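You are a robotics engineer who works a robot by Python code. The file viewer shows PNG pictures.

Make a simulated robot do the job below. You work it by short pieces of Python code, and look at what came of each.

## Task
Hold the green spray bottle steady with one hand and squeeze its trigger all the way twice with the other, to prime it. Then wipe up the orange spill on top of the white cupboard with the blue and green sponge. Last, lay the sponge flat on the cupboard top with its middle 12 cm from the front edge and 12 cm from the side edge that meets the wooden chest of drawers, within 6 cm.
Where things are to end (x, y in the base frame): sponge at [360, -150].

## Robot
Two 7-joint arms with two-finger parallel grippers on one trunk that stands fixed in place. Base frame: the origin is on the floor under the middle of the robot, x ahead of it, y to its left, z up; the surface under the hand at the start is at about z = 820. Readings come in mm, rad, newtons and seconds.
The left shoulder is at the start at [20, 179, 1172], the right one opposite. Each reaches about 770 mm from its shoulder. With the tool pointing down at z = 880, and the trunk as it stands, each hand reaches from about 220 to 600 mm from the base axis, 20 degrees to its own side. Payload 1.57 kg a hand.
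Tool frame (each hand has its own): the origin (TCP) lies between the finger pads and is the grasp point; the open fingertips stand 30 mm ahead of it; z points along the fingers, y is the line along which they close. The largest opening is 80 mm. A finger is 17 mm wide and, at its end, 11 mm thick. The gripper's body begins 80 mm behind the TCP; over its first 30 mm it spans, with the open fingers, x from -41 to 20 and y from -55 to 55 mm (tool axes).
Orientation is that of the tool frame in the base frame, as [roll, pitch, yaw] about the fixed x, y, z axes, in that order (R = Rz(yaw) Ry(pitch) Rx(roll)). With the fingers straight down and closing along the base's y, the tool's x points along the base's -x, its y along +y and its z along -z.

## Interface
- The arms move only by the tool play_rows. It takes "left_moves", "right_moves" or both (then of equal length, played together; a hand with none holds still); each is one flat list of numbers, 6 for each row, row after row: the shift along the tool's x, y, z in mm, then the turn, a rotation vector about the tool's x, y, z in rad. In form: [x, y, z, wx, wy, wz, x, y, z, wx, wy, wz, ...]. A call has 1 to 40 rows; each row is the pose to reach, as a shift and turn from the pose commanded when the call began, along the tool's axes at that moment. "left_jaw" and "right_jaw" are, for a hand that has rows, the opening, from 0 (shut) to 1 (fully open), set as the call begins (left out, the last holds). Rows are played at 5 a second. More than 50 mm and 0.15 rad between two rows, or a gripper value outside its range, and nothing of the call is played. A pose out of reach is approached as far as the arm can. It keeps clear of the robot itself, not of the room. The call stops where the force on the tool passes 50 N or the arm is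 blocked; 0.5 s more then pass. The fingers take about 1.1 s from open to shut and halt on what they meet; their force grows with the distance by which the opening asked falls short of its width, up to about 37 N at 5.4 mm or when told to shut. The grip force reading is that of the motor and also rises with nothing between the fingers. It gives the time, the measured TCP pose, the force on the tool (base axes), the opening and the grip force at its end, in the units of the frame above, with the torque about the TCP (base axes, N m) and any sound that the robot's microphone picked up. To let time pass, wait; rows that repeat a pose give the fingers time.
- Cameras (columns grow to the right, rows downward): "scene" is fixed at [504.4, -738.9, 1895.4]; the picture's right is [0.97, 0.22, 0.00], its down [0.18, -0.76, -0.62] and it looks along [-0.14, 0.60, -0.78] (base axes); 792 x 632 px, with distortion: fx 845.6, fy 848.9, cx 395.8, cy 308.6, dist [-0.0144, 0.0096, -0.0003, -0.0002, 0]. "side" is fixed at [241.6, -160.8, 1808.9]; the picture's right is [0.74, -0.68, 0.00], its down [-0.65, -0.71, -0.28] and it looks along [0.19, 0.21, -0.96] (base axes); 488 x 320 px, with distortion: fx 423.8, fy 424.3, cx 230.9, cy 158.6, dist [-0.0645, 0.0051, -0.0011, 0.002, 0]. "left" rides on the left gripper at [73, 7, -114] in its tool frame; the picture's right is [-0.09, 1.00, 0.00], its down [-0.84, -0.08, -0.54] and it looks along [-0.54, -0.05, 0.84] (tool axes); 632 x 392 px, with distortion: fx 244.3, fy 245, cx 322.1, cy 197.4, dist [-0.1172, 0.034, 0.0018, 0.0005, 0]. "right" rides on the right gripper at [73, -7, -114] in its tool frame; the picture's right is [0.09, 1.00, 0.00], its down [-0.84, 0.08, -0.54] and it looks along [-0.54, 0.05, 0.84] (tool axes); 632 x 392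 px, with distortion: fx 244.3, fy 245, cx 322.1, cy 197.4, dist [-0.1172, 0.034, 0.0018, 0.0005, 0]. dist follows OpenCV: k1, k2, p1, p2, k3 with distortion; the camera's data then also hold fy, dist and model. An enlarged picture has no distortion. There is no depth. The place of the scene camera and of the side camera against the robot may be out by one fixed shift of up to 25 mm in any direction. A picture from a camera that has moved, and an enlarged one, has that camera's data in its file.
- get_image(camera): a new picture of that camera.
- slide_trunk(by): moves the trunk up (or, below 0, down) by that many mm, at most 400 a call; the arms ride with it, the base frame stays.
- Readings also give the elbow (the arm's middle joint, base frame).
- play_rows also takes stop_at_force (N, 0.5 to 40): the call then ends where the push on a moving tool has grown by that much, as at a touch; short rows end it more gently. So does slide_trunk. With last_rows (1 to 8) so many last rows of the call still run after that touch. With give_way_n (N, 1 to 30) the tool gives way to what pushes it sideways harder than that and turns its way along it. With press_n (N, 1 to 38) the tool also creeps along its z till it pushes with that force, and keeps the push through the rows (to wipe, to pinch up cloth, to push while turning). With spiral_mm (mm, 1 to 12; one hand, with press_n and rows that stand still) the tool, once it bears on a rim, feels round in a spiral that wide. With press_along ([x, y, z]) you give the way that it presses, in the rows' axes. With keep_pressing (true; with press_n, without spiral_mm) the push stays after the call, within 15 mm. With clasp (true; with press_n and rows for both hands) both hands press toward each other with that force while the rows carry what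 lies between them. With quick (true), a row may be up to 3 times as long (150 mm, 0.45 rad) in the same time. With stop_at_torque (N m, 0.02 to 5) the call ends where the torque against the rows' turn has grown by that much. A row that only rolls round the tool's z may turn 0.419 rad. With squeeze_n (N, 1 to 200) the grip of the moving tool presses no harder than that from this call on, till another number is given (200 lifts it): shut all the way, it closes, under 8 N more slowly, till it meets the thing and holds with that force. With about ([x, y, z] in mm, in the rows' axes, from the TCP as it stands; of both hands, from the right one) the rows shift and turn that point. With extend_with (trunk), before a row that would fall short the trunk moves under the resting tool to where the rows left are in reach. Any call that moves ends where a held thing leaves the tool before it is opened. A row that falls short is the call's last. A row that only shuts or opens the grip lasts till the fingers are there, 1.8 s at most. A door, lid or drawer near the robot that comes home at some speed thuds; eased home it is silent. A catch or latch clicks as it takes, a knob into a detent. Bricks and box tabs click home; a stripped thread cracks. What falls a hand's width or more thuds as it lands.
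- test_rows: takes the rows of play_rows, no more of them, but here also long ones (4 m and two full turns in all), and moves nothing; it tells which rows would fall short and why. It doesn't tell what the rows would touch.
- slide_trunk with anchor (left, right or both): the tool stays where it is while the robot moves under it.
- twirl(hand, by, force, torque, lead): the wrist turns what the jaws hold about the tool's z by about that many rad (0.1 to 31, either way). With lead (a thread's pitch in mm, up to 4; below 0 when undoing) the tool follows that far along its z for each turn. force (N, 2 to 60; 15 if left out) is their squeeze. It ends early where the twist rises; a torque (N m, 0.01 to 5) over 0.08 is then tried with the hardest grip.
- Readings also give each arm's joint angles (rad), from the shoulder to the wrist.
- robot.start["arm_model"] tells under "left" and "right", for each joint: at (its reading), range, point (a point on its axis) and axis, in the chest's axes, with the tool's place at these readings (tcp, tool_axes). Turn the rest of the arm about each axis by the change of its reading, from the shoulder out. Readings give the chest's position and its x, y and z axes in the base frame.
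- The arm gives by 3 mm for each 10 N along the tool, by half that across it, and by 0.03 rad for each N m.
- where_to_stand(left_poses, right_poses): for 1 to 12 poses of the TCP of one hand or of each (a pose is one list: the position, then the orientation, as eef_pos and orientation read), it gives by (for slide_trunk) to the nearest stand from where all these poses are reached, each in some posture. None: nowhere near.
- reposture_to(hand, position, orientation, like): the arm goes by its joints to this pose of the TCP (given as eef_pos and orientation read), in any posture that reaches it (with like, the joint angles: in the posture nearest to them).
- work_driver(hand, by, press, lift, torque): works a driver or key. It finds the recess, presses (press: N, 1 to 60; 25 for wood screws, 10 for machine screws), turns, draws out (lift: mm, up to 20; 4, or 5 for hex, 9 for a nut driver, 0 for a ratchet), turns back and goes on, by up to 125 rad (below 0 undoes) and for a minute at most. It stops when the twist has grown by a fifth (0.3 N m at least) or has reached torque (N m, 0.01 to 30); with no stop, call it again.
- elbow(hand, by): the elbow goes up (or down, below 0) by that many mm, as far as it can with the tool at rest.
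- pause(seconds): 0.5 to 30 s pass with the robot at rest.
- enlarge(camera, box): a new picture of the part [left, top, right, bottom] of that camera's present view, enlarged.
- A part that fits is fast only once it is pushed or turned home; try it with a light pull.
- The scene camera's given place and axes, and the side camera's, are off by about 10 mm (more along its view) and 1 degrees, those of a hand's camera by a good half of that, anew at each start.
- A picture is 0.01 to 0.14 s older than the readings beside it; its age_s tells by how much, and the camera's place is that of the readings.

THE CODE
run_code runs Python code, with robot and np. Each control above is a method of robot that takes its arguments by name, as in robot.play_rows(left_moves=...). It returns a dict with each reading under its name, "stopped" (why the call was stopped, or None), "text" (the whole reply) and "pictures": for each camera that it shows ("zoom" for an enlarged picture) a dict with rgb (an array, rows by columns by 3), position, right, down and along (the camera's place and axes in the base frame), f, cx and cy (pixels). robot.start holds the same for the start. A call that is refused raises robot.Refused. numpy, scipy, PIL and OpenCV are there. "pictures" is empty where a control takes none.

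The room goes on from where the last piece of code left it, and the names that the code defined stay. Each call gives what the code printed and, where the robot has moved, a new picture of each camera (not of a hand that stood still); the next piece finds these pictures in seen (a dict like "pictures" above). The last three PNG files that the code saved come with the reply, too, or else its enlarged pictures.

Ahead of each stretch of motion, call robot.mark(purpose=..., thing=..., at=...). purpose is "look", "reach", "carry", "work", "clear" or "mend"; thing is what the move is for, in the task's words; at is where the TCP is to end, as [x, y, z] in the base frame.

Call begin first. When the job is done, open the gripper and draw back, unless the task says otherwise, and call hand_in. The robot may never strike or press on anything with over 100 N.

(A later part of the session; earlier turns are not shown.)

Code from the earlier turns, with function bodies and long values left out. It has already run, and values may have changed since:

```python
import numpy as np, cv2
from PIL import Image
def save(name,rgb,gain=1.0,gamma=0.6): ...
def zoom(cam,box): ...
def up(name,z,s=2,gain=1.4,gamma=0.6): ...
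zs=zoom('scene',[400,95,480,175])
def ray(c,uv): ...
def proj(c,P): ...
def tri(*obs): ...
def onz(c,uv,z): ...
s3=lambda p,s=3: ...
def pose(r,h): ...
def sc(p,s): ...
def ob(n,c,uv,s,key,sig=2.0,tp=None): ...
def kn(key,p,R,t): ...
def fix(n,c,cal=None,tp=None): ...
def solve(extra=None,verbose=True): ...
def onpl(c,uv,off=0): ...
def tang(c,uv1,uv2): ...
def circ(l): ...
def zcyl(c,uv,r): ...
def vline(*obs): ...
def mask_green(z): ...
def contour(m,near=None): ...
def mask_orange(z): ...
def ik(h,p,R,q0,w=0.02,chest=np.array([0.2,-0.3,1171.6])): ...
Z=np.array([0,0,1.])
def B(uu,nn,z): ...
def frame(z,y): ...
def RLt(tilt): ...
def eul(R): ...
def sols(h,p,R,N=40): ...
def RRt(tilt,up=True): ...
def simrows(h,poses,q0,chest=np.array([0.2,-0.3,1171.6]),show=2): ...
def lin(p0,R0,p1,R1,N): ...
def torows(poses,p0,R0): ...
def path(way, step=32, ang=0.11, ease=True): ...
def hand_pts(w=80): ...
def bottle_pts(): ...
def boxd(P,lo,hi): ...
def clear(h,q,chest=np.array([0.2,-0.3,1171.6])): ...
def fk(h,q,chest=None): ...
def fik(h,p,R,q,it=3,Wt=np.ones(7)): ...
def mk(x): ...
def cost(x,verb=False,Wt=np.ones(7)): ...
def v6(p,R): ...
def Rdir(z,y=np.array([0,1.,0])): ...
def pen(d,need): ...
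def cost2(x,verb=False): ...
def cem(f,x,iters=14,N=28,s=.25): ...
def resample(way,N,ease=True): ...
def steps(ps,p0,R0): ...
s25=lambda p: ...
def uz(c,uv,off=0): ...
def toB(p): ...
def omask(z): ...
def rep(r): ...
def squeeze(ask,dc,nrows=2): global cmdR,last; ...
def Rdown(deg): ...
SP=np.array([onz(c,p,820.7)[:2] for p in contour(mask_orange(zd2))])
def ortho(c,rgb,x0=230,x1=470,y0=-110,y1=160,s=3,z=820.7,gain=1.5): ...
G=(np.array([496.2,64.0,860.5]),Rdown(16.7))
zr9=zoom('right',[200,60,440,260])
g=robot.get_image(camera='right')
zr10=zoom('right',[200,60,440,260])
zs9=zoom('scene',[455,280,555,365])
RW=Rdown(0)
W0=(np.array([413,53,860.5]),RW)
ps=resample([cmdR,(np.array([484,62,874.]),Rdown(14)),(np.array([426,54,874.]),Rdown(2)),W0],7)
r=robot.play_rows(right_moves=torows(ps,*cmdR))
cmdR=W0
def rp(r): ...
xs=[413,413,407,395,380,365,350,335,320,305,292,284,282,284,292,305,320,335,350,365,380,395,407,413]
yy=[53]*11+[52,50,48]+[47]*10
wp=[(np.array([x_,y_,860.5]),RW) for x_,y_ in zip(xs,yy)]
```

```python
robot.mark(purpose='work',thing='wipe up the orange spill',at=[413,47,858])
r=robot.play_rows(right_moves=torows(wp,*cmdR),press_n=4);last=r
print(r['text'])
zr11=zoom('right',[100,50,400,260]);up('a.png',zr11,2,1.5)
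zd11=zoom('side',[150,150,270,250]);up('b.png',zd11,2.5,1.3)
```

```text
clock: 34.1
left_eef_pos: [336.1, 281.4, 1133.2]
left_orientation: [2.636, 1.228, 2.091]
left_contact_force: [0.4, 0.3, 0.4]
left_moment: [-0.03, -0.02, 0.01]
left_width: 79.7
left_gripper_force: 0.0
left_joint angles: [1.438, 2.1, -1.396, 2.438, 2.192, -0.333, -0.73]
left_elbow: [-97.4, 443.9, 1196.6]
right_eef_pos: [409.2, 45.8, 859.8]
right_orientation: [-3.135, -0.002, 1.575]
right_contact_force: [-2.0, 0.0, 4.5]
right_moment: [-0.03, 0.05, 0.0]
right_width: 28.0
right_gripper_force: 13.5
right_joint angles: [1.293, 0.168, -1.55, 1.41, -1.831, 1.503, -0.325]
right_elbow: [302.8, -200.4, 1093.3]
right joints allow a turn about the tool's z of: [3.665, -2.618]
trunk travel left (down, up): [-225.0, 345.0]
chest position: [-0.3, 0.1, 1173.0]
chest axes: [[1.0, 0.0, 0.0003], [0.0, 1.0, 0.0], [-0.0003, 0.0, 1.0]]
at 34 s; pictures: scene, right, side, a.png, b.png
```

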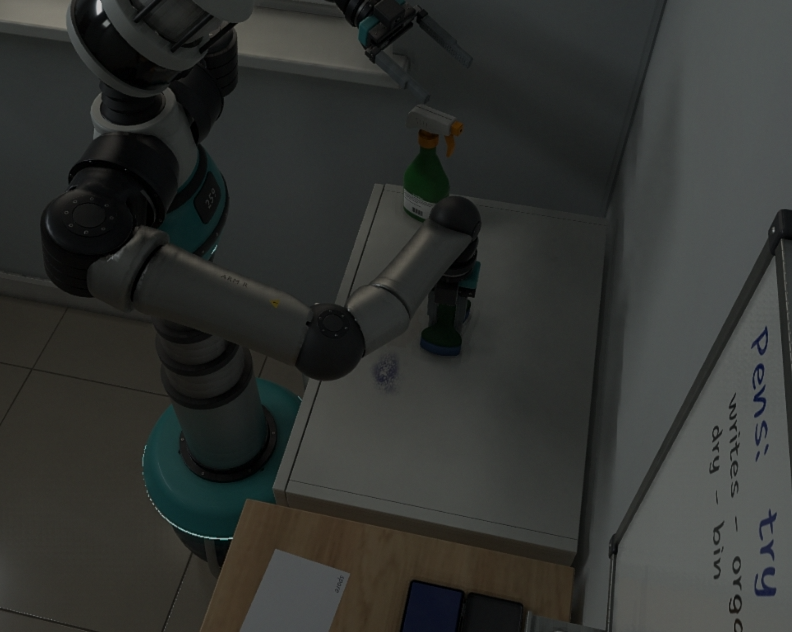

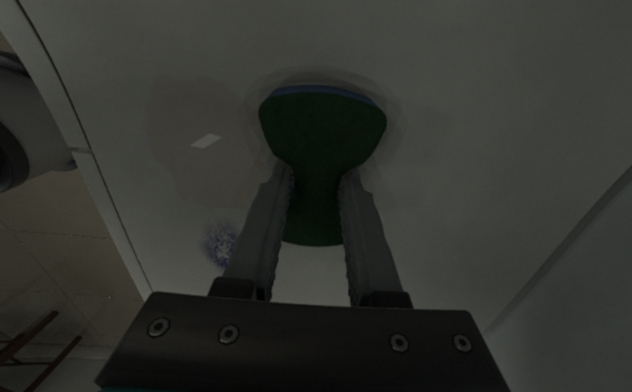

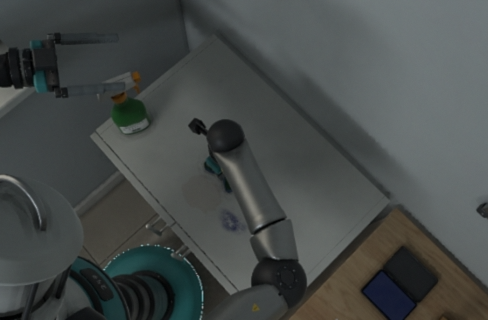

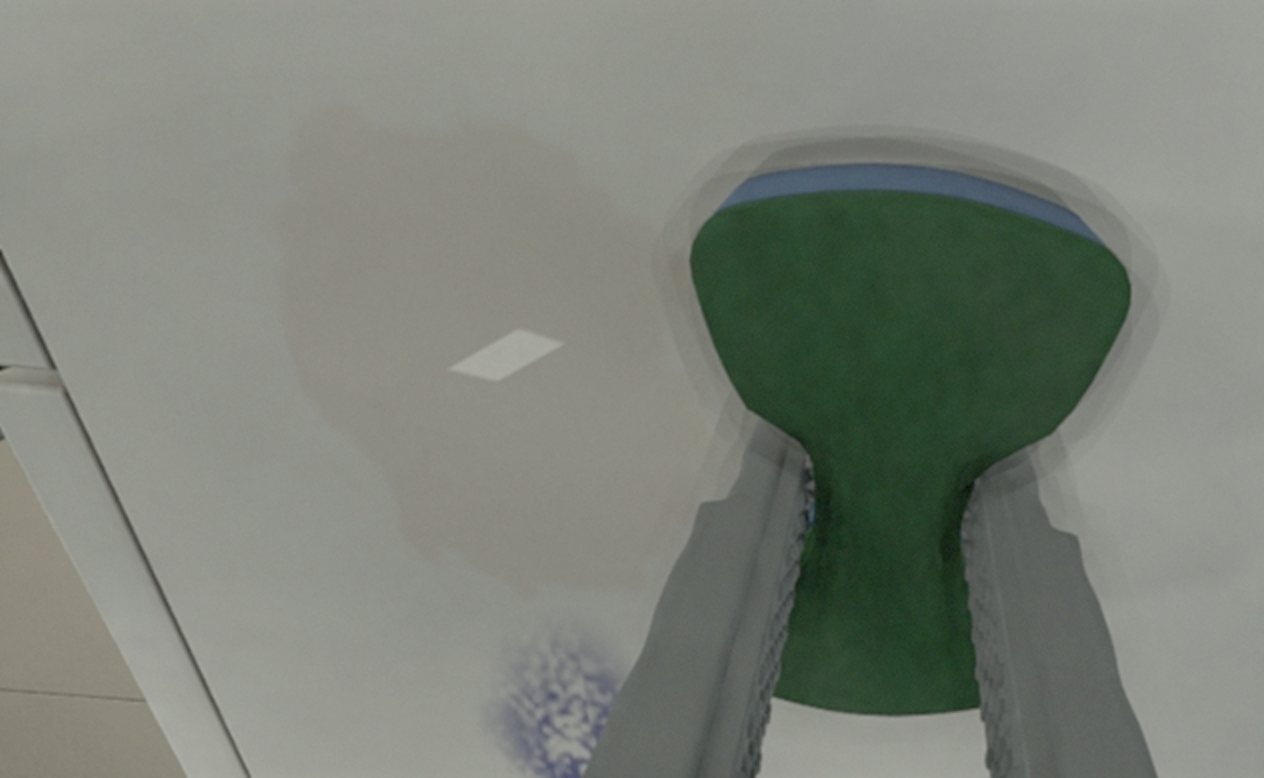

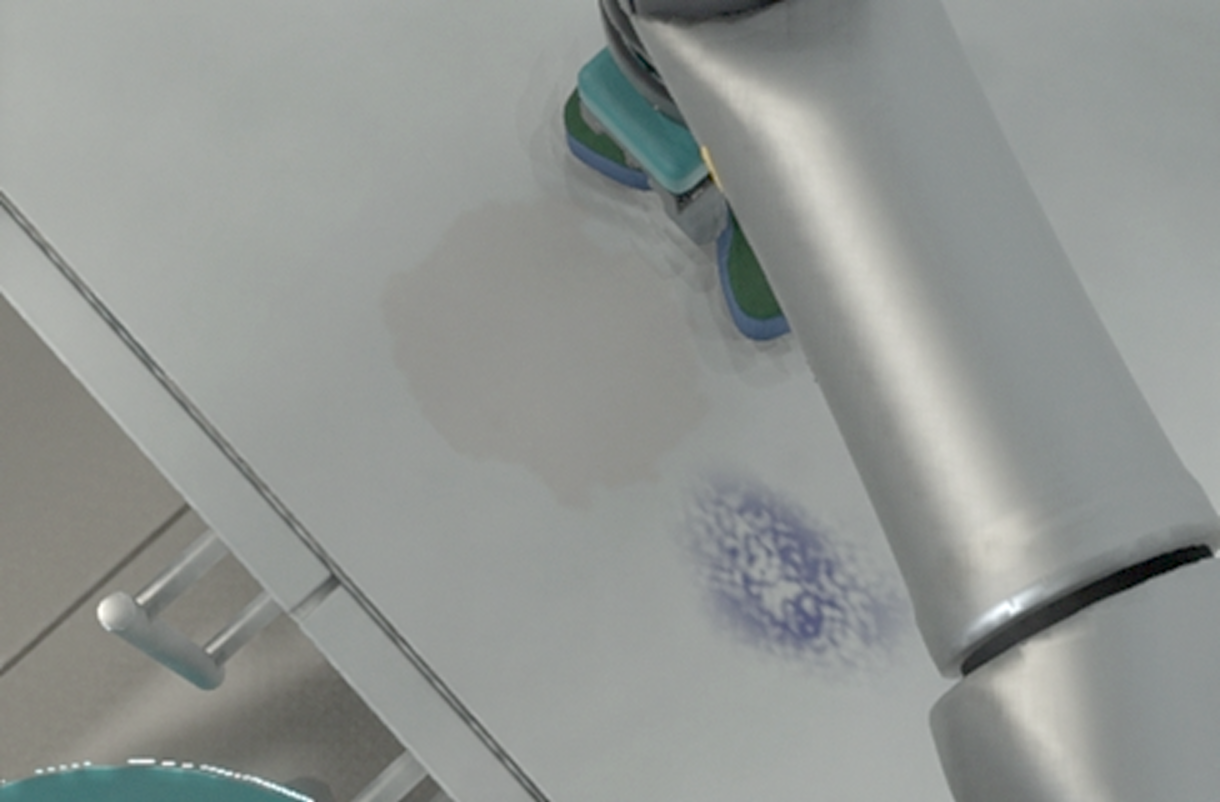

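```python
def tint(z,cam,name,**k):
    im,tp=ortho(fix(cam,z),z['rgb'],**k);f_=cv2.GaussianBlur(im.astype(np.float32),(0,0),2.5)
    t=(f_[...,0]-f_[...,2])/(f_.sum(2)/3+1);t0=np.median(t)
    vis=np.clip(128+(t-t0)*1500,0,255).astype(np.uint8);vis=np.stack([vis]*3,2).copy()
    for x_ in range(250,470,50): cv2.putText(vis,str(x_),tp((x_,158)),0,.5,(255,0,0),1)
    for y_ in range(-100,160,50): cv2.putText(vis,str(y_),tp((235,y_)),0,.5,(255,0,0),1)
    for p in SP[::6]: cv2.circle(vis,tp(p),1,(0,0,255),-1)
    Image.fromarray(np.concatenate([im,vis],1)).save(name);return t,tp
t,tp=tint(zd11,'side','a.png');t,tp=tint(zr11,'right','b.png')
```

```text
at 34 s; pictures: a.png, b.png
```

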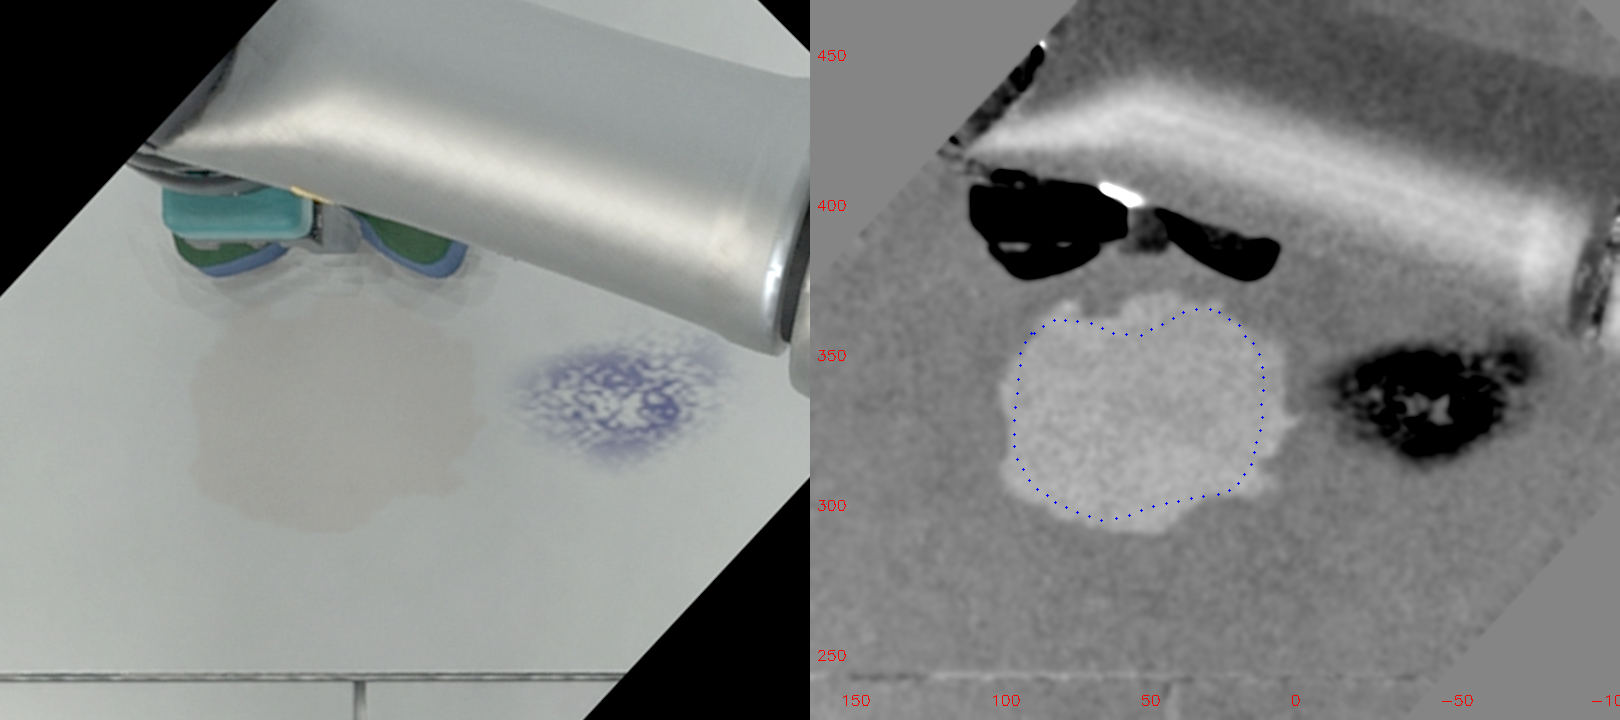

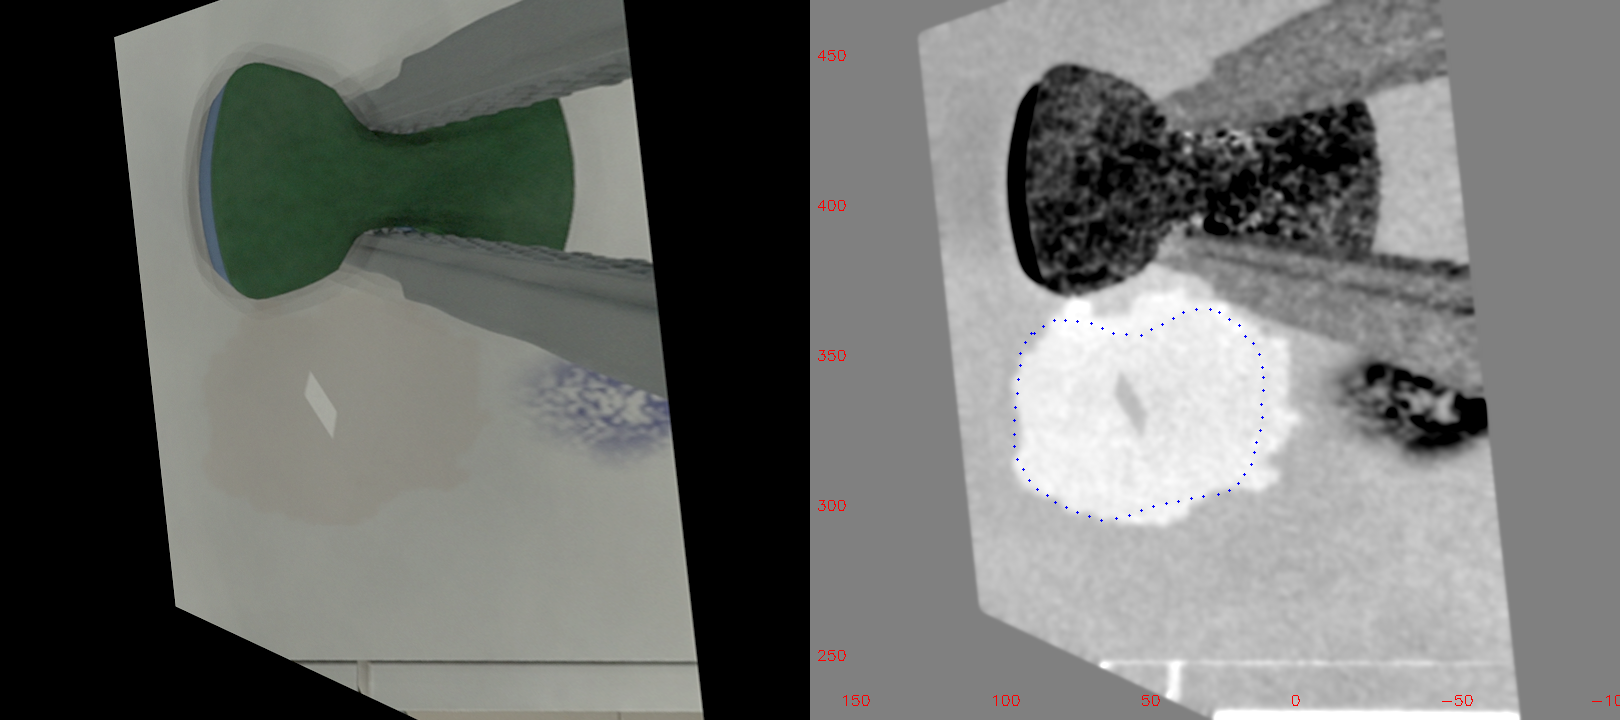

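```python
cmdR=wp[-1]
xs=[411,404,393,380,365,350,335,320,305,292,284,282,284,292,305,320,335,350,365,380,395,407,413]
yy=[51,56,58]+[58]*7+[55,50,45]+[43]*10
wp=[(np.array([x_,y_,860.5]),RW) for x_,y_ in zip(xs,yy)]
robot.mark(purpose='work',thing='wipe up the rest of the orange spill',at=[413,43,858])
r=robot.play_rows(right_moves=torows(wp,*cmdR),press_n=6,right_jaw=0.48);last=r;cmdR=wp[-1];rp(r)
zr12=zoom('right',[100,50,400,260]);zd12=zoom('side',[150,150,270,250])
t2,tp=tint(zd12,'side','a.png');t3,tp=tint(zr12,'right','b.png')
def lev(t):
    a=tp((332,30));b_=tp((270,50));c_=tp((332,75));return [round(float(t[p[1]-15:p[1]+15,p[0]-15:p[0]+15].mean()-t[b_[1]-15:b_[1]+15,b_[0]-15:b_[0]+15].mean()),4) for p in (a,c_)]
print('before',lev(t),'after',lev(t3),lev(t2))
```

```text
t 39.0 None [410.9, 42.9, 858.5] [-3.14, -0.002, 1.574] F [-2.1, -0.2, 2.4] None M [-0.04, 0.06, 0.02] w 40.1 8.0 []
before [0.0299, 0.0344] after [0.0096, 0.0168] [0.0119, 0.016]
at 39 s; pictures: scene, right, side, a.png, b.png
```

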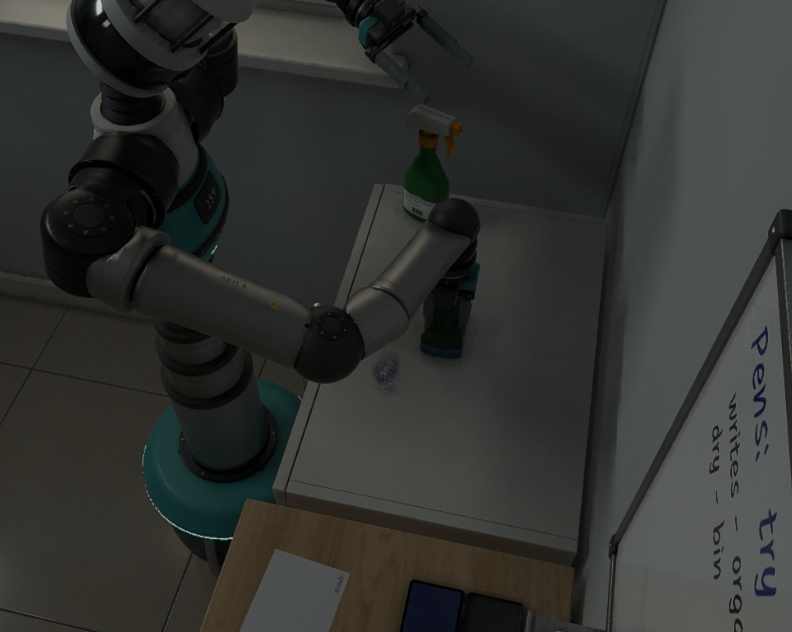

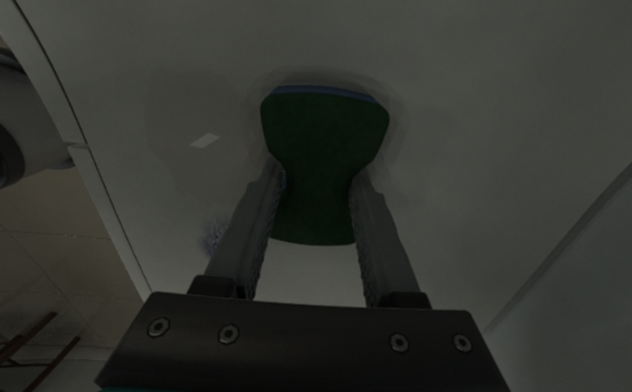

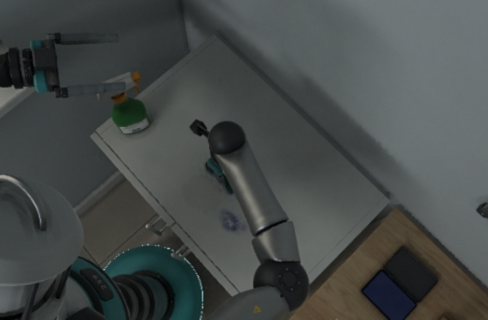

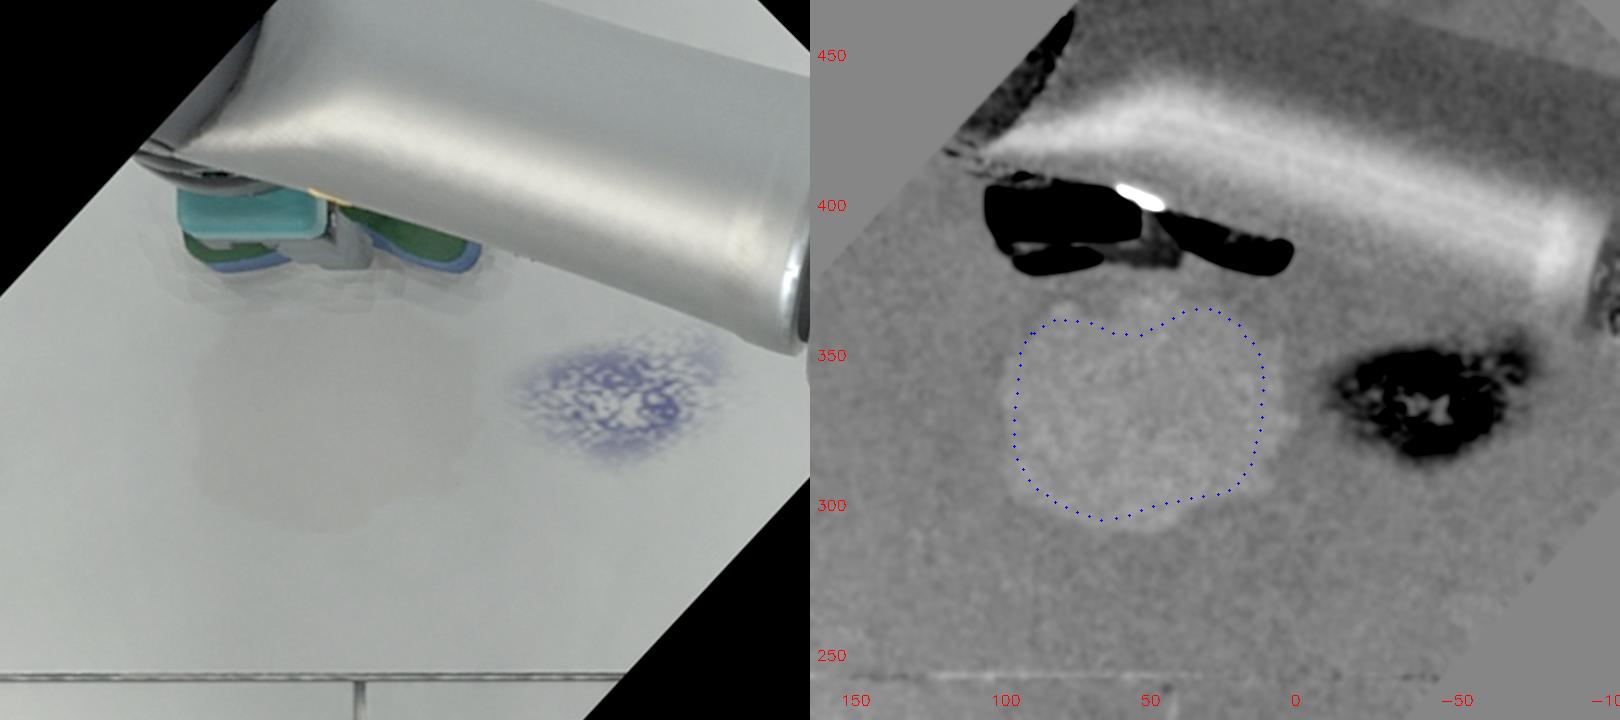

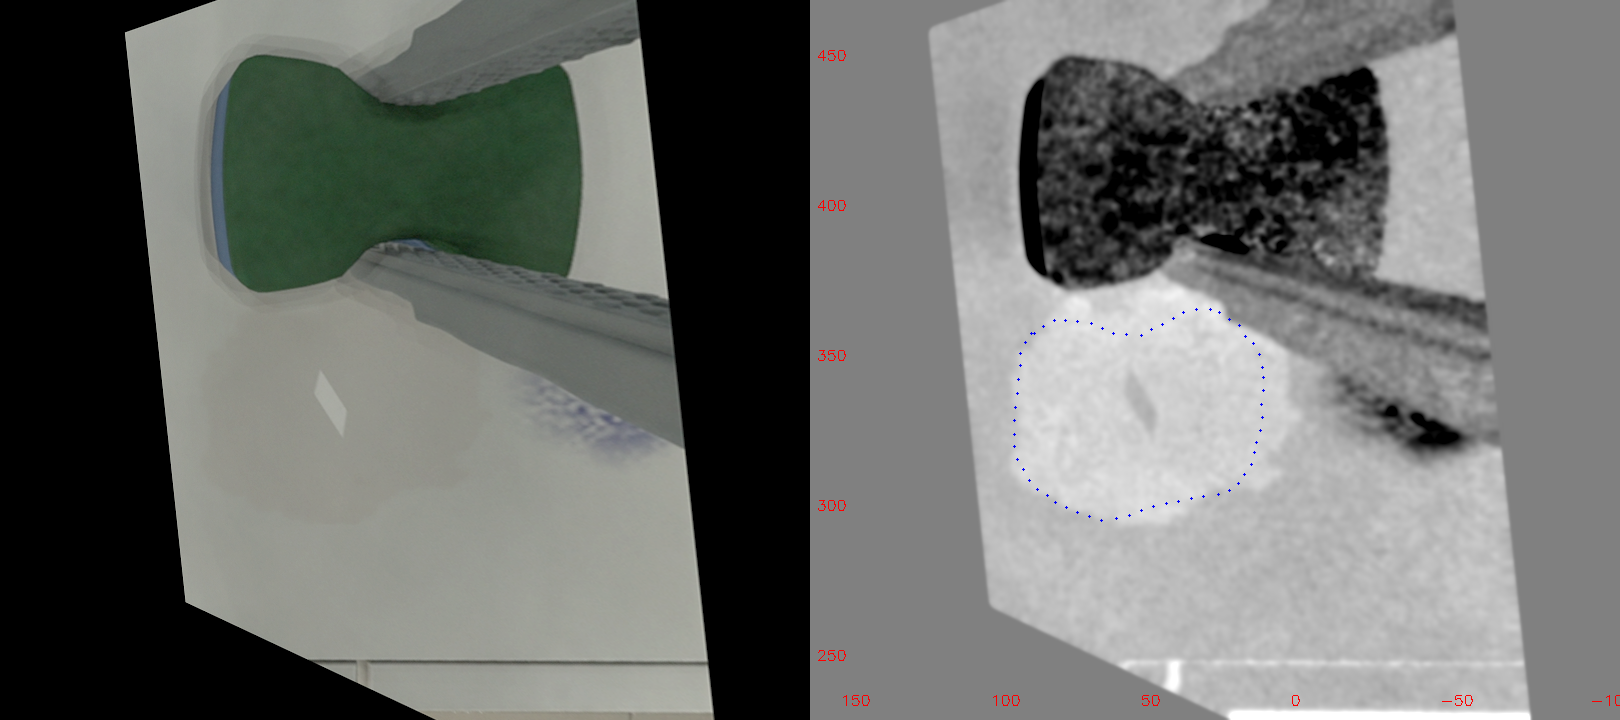

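```python
xs=[411,404,393,380,365,350,335,320,305,292,284,282,284,292,305,320,335,350,365,380,395,407,413]
yy=[48,54,56]+[56]*7+[54,50,45]+[43]*10
wp=[(np.array([x_,y_,860.5]),RW) for x_,y_ in zip(xs,yy)]
robot.mark(purpose='work',thing='wipe up the last film of the orange spill',at=[413,43,858])
r=robot.play_rows(right_moves=torows(wp,*cmdR),press_n=6);last=r;cmdR=wp[-1];rp(r)
zr13=zoom('right',[100,50,400,260]);zd13=zoom('side',[150,150,270,250])
t4,tp=tint(zd13,'side','a.png');t5,tp=tint(zr13,'right','b.png')
print('after',lev(t5),lev(t4))
def dark(z,cam):
    im,tp=ortho(fix(cam,z),z['rgb']);g=im.astype(float).mean(2);m=lambda p:g[tp(p)[1]-9:tp(p)[1]+9,tp(p)[0]-9:tp(p)[0]+9].mean()
    return round(m((305,65))/m((280,65)),4)
print([dark(z,'side') for z in (zd11,zd12,zd13)],[dark(z,'right') for z in (zr11,zr12,zr13)])
```

```text
t 44.0 None [410.7, 41.4, 855.7] [-3.138, 0.002, 1.573] F [-3.5, 0.6, 5.2] None M [0.03, 0.1, -0.01] w 39.0 7.6 []
after [0.0027, 0.0079] [0.0046, 0.0067]
[np.float64(0.9477), np.float64(0.9564), np.float64(0.968)] [np.float64(0.9489), np.float64(0.9603), np.float64(0.965)]
at 44 s; pictures: scene, side, a.png, b.png
```

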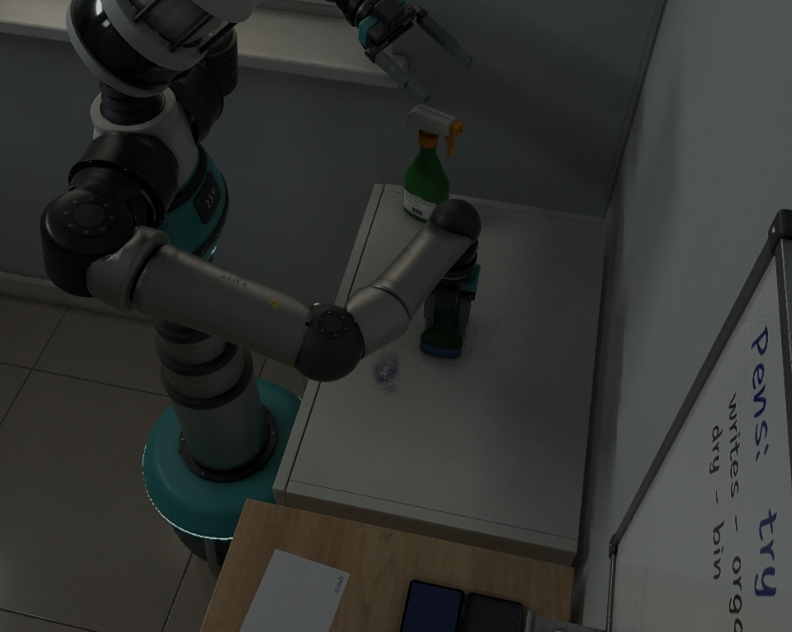

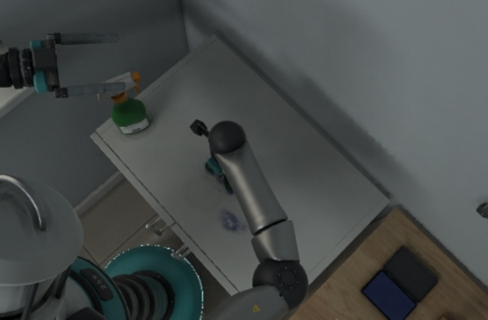

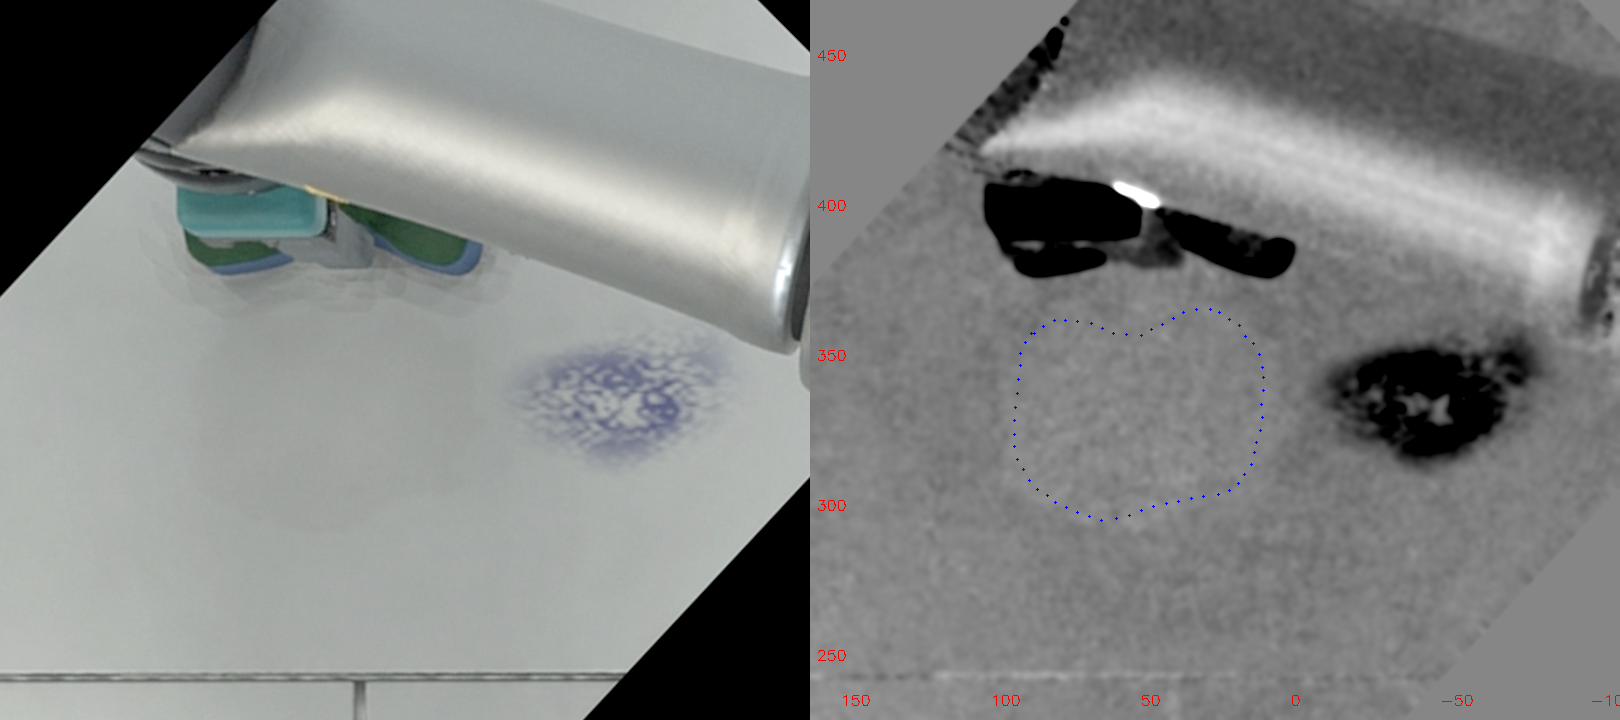

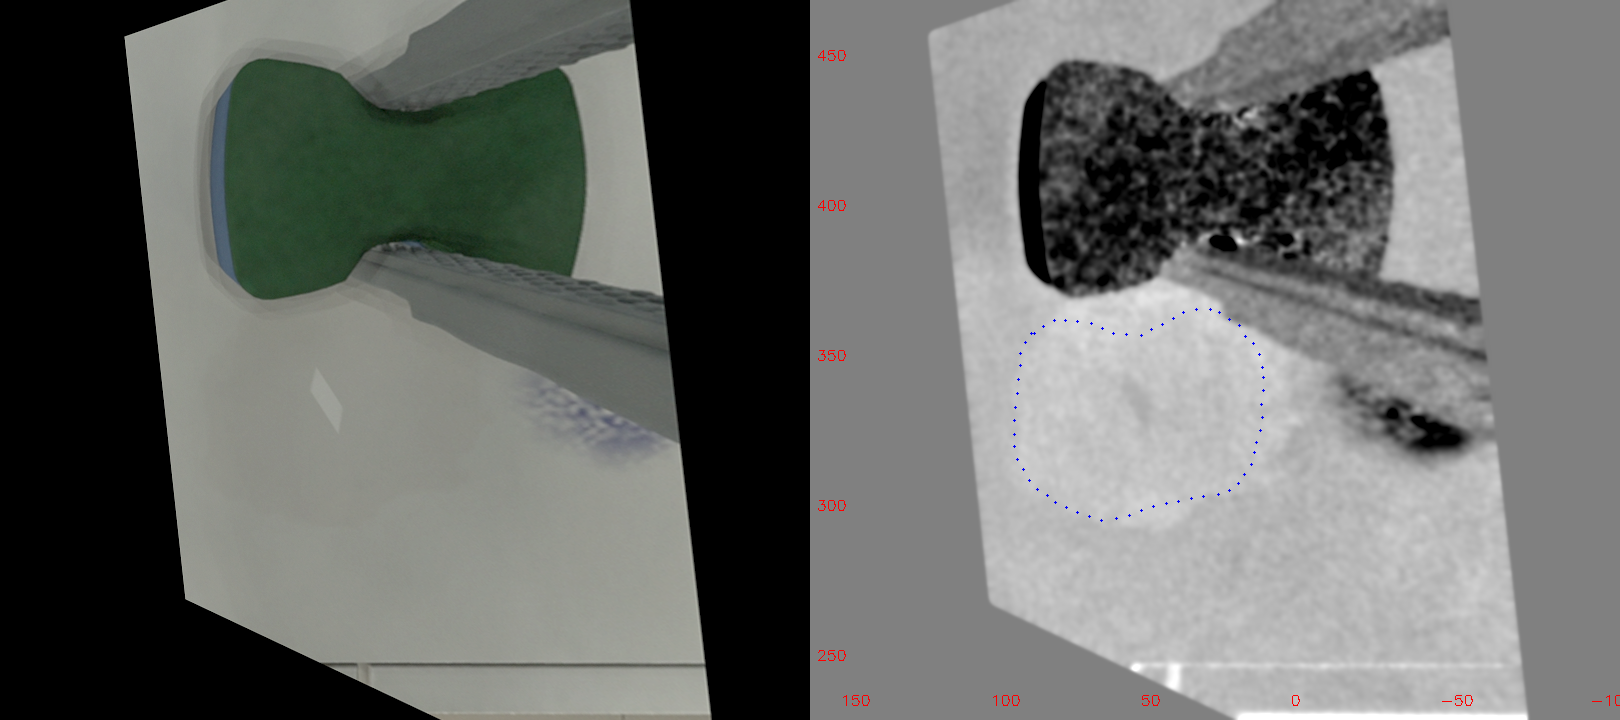

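```python
zc0=cmdR[0][2]
PL=(np.array([361.5,-150,zc0+2.5]),RW)
ps=resample([cmdR,(np.array([411,30,zc0+26]),RW),(np.array([366,-132,zc0+26]),RW),PL],11)
print(robot.test_rows(right_moves=torows(ps,*cmdR))['text'])
robot.mark(purpose='carry',thing='blue and green sponge to its place',at=[360,-150,857])
r=robot.play_rows(right_moves=torows(ps,*cmdR));last=r;cmdR=PL;rp(r)
zd14=zoom('side',[140,110,300,260]);t6,tp=tint(zd14,'side','a.png')
zr14=zoom('right',[150,0,480,270]);up('b.png',zr14,2,1.5)
```

```text
every row is in reach
t 46.6 None [360.2, -149.9, 857.6] [3.14, -0.004, 1.575] F [0.6, 1.9, 4.5] None M [0.05, 0.0, 0.02] w 40.1 7.7 []
at 47 s; pictures: scene, right, side, a.png, b.png
```

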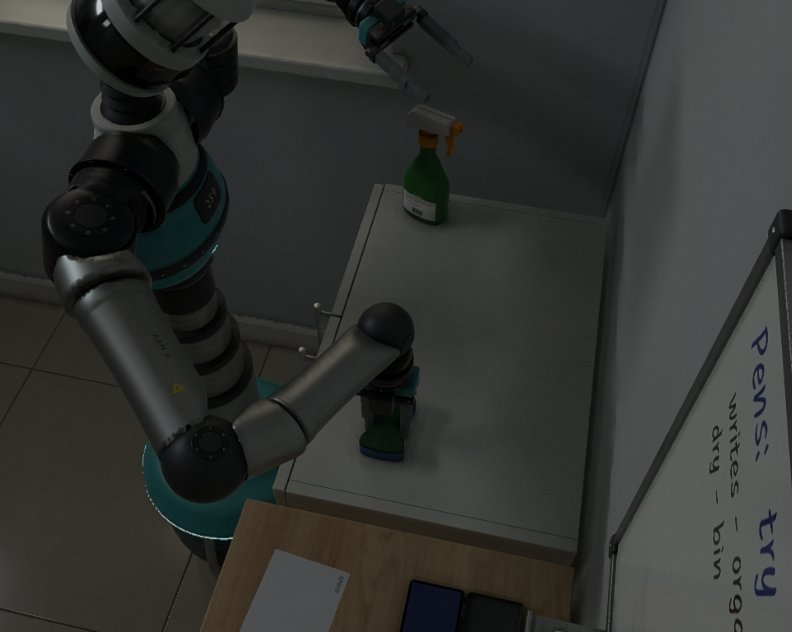

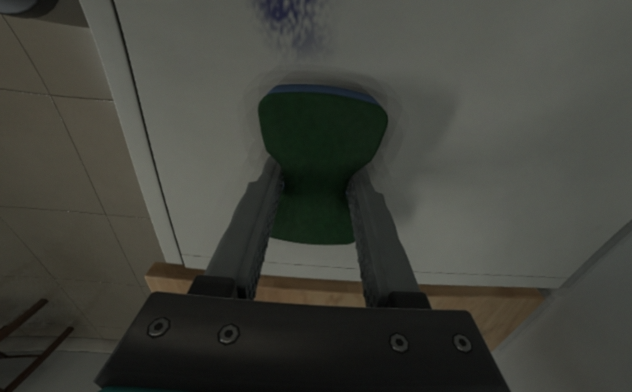

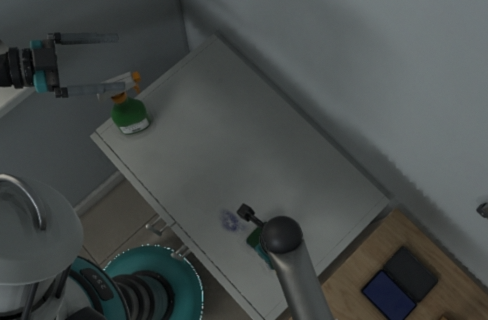

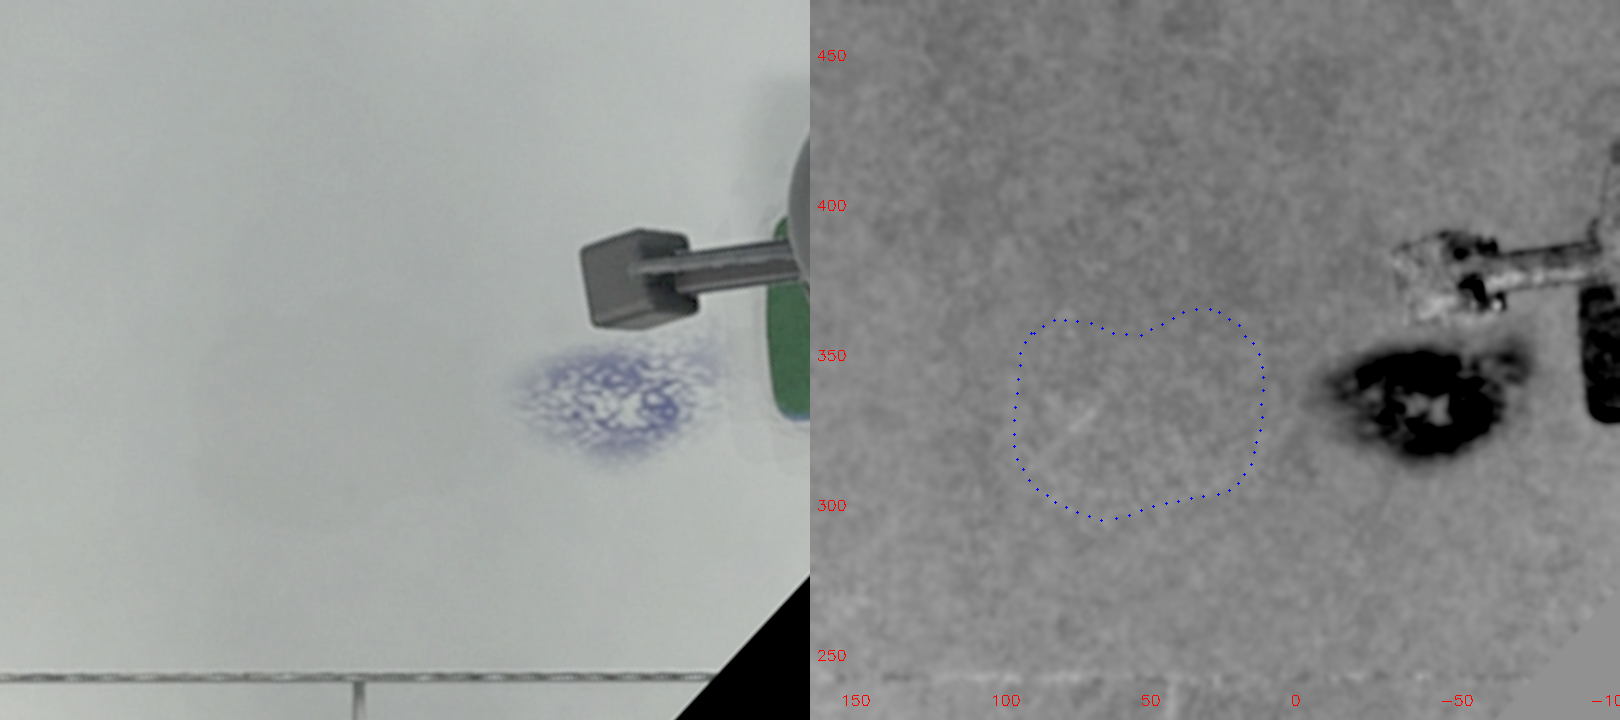

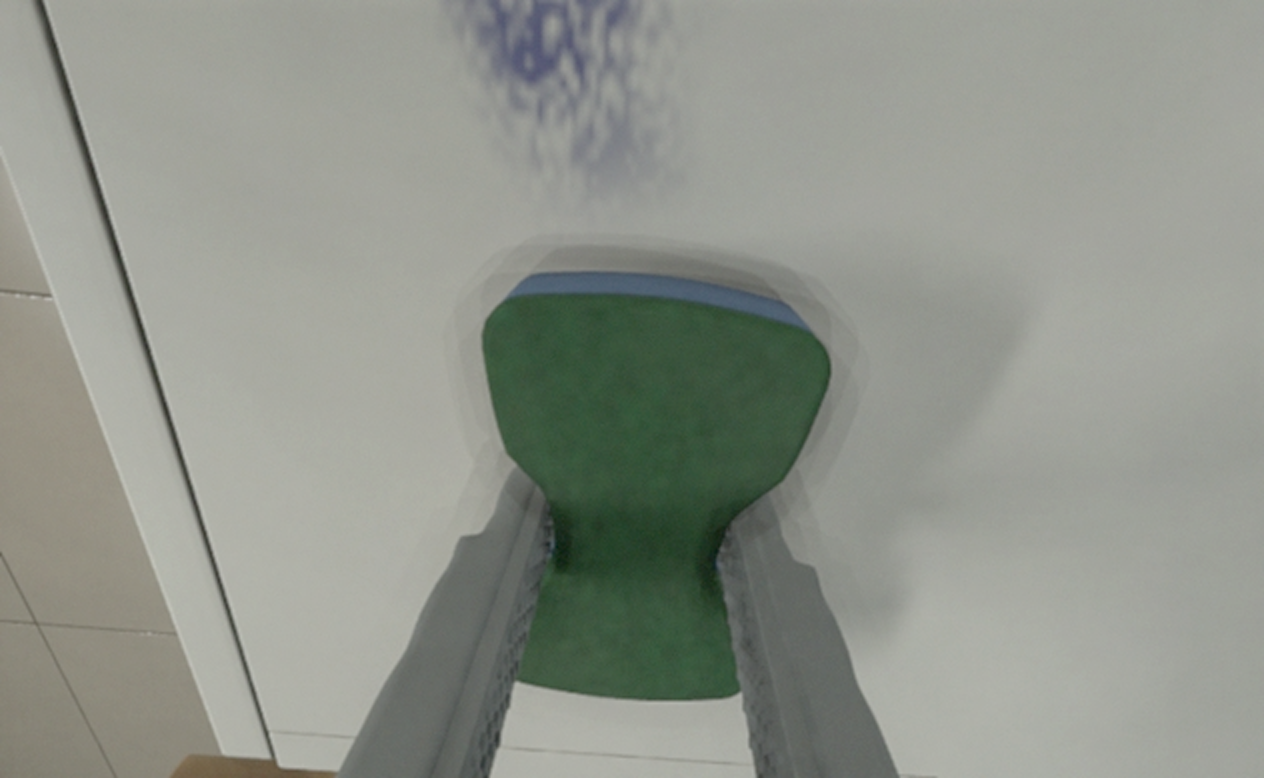

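```python
UP=(cmdR[0]+Z*135,RW)
ps=[cmdR]*3+resample([cmdR,UP],6)
robot.mark(purpose='clear',thing='blue and green sponge',at=[360,-150,993])
r=robot.play_rows(right_moves=torows(ps,*cmdR),right_jaw=1);last=r;cmdR=UP;rp(r)
zr15=zoom('right',[200,0,440,220]);c=fix('right',zr15)
P=np.array([onz(c,p,848.5)[:2] for p in contour(mask_green(zr15))],np.float32);print('sponge',cv2.minAreaRect(P))
zs15=zoom('scene',[400,95,480,175]);print('bottle head shift px (8x zoom)',cv2.phaseCorrelate(omask(zs).astype(np.float32),omask(zs15).astype(np.float32)))
zs16=zoom('scene',[270,90,620,560]);up('a.png',zs16,1.8,1.6);up('b.png',zr15,1.5,1.5)
```

```text
t 50.1 None [359.8, -152.1, 990.7] [3.14, -0.004, 1.575] F [0.2, -0.2, -0.4] None M [-0.04, 0.01, 0.0] w 79.4 0.0 []
sponge ((359.9692687988281, -149.9613037109375), (63.62653350830078, 93.67303466796875), 0.13541768491268158)
bottle head shift px (8x zoom) ((-4.471228646213831, 7.837231696635399), 0.9611752471923828)
at 50 s; pictures: scene, right, side, a.png, b.png
```

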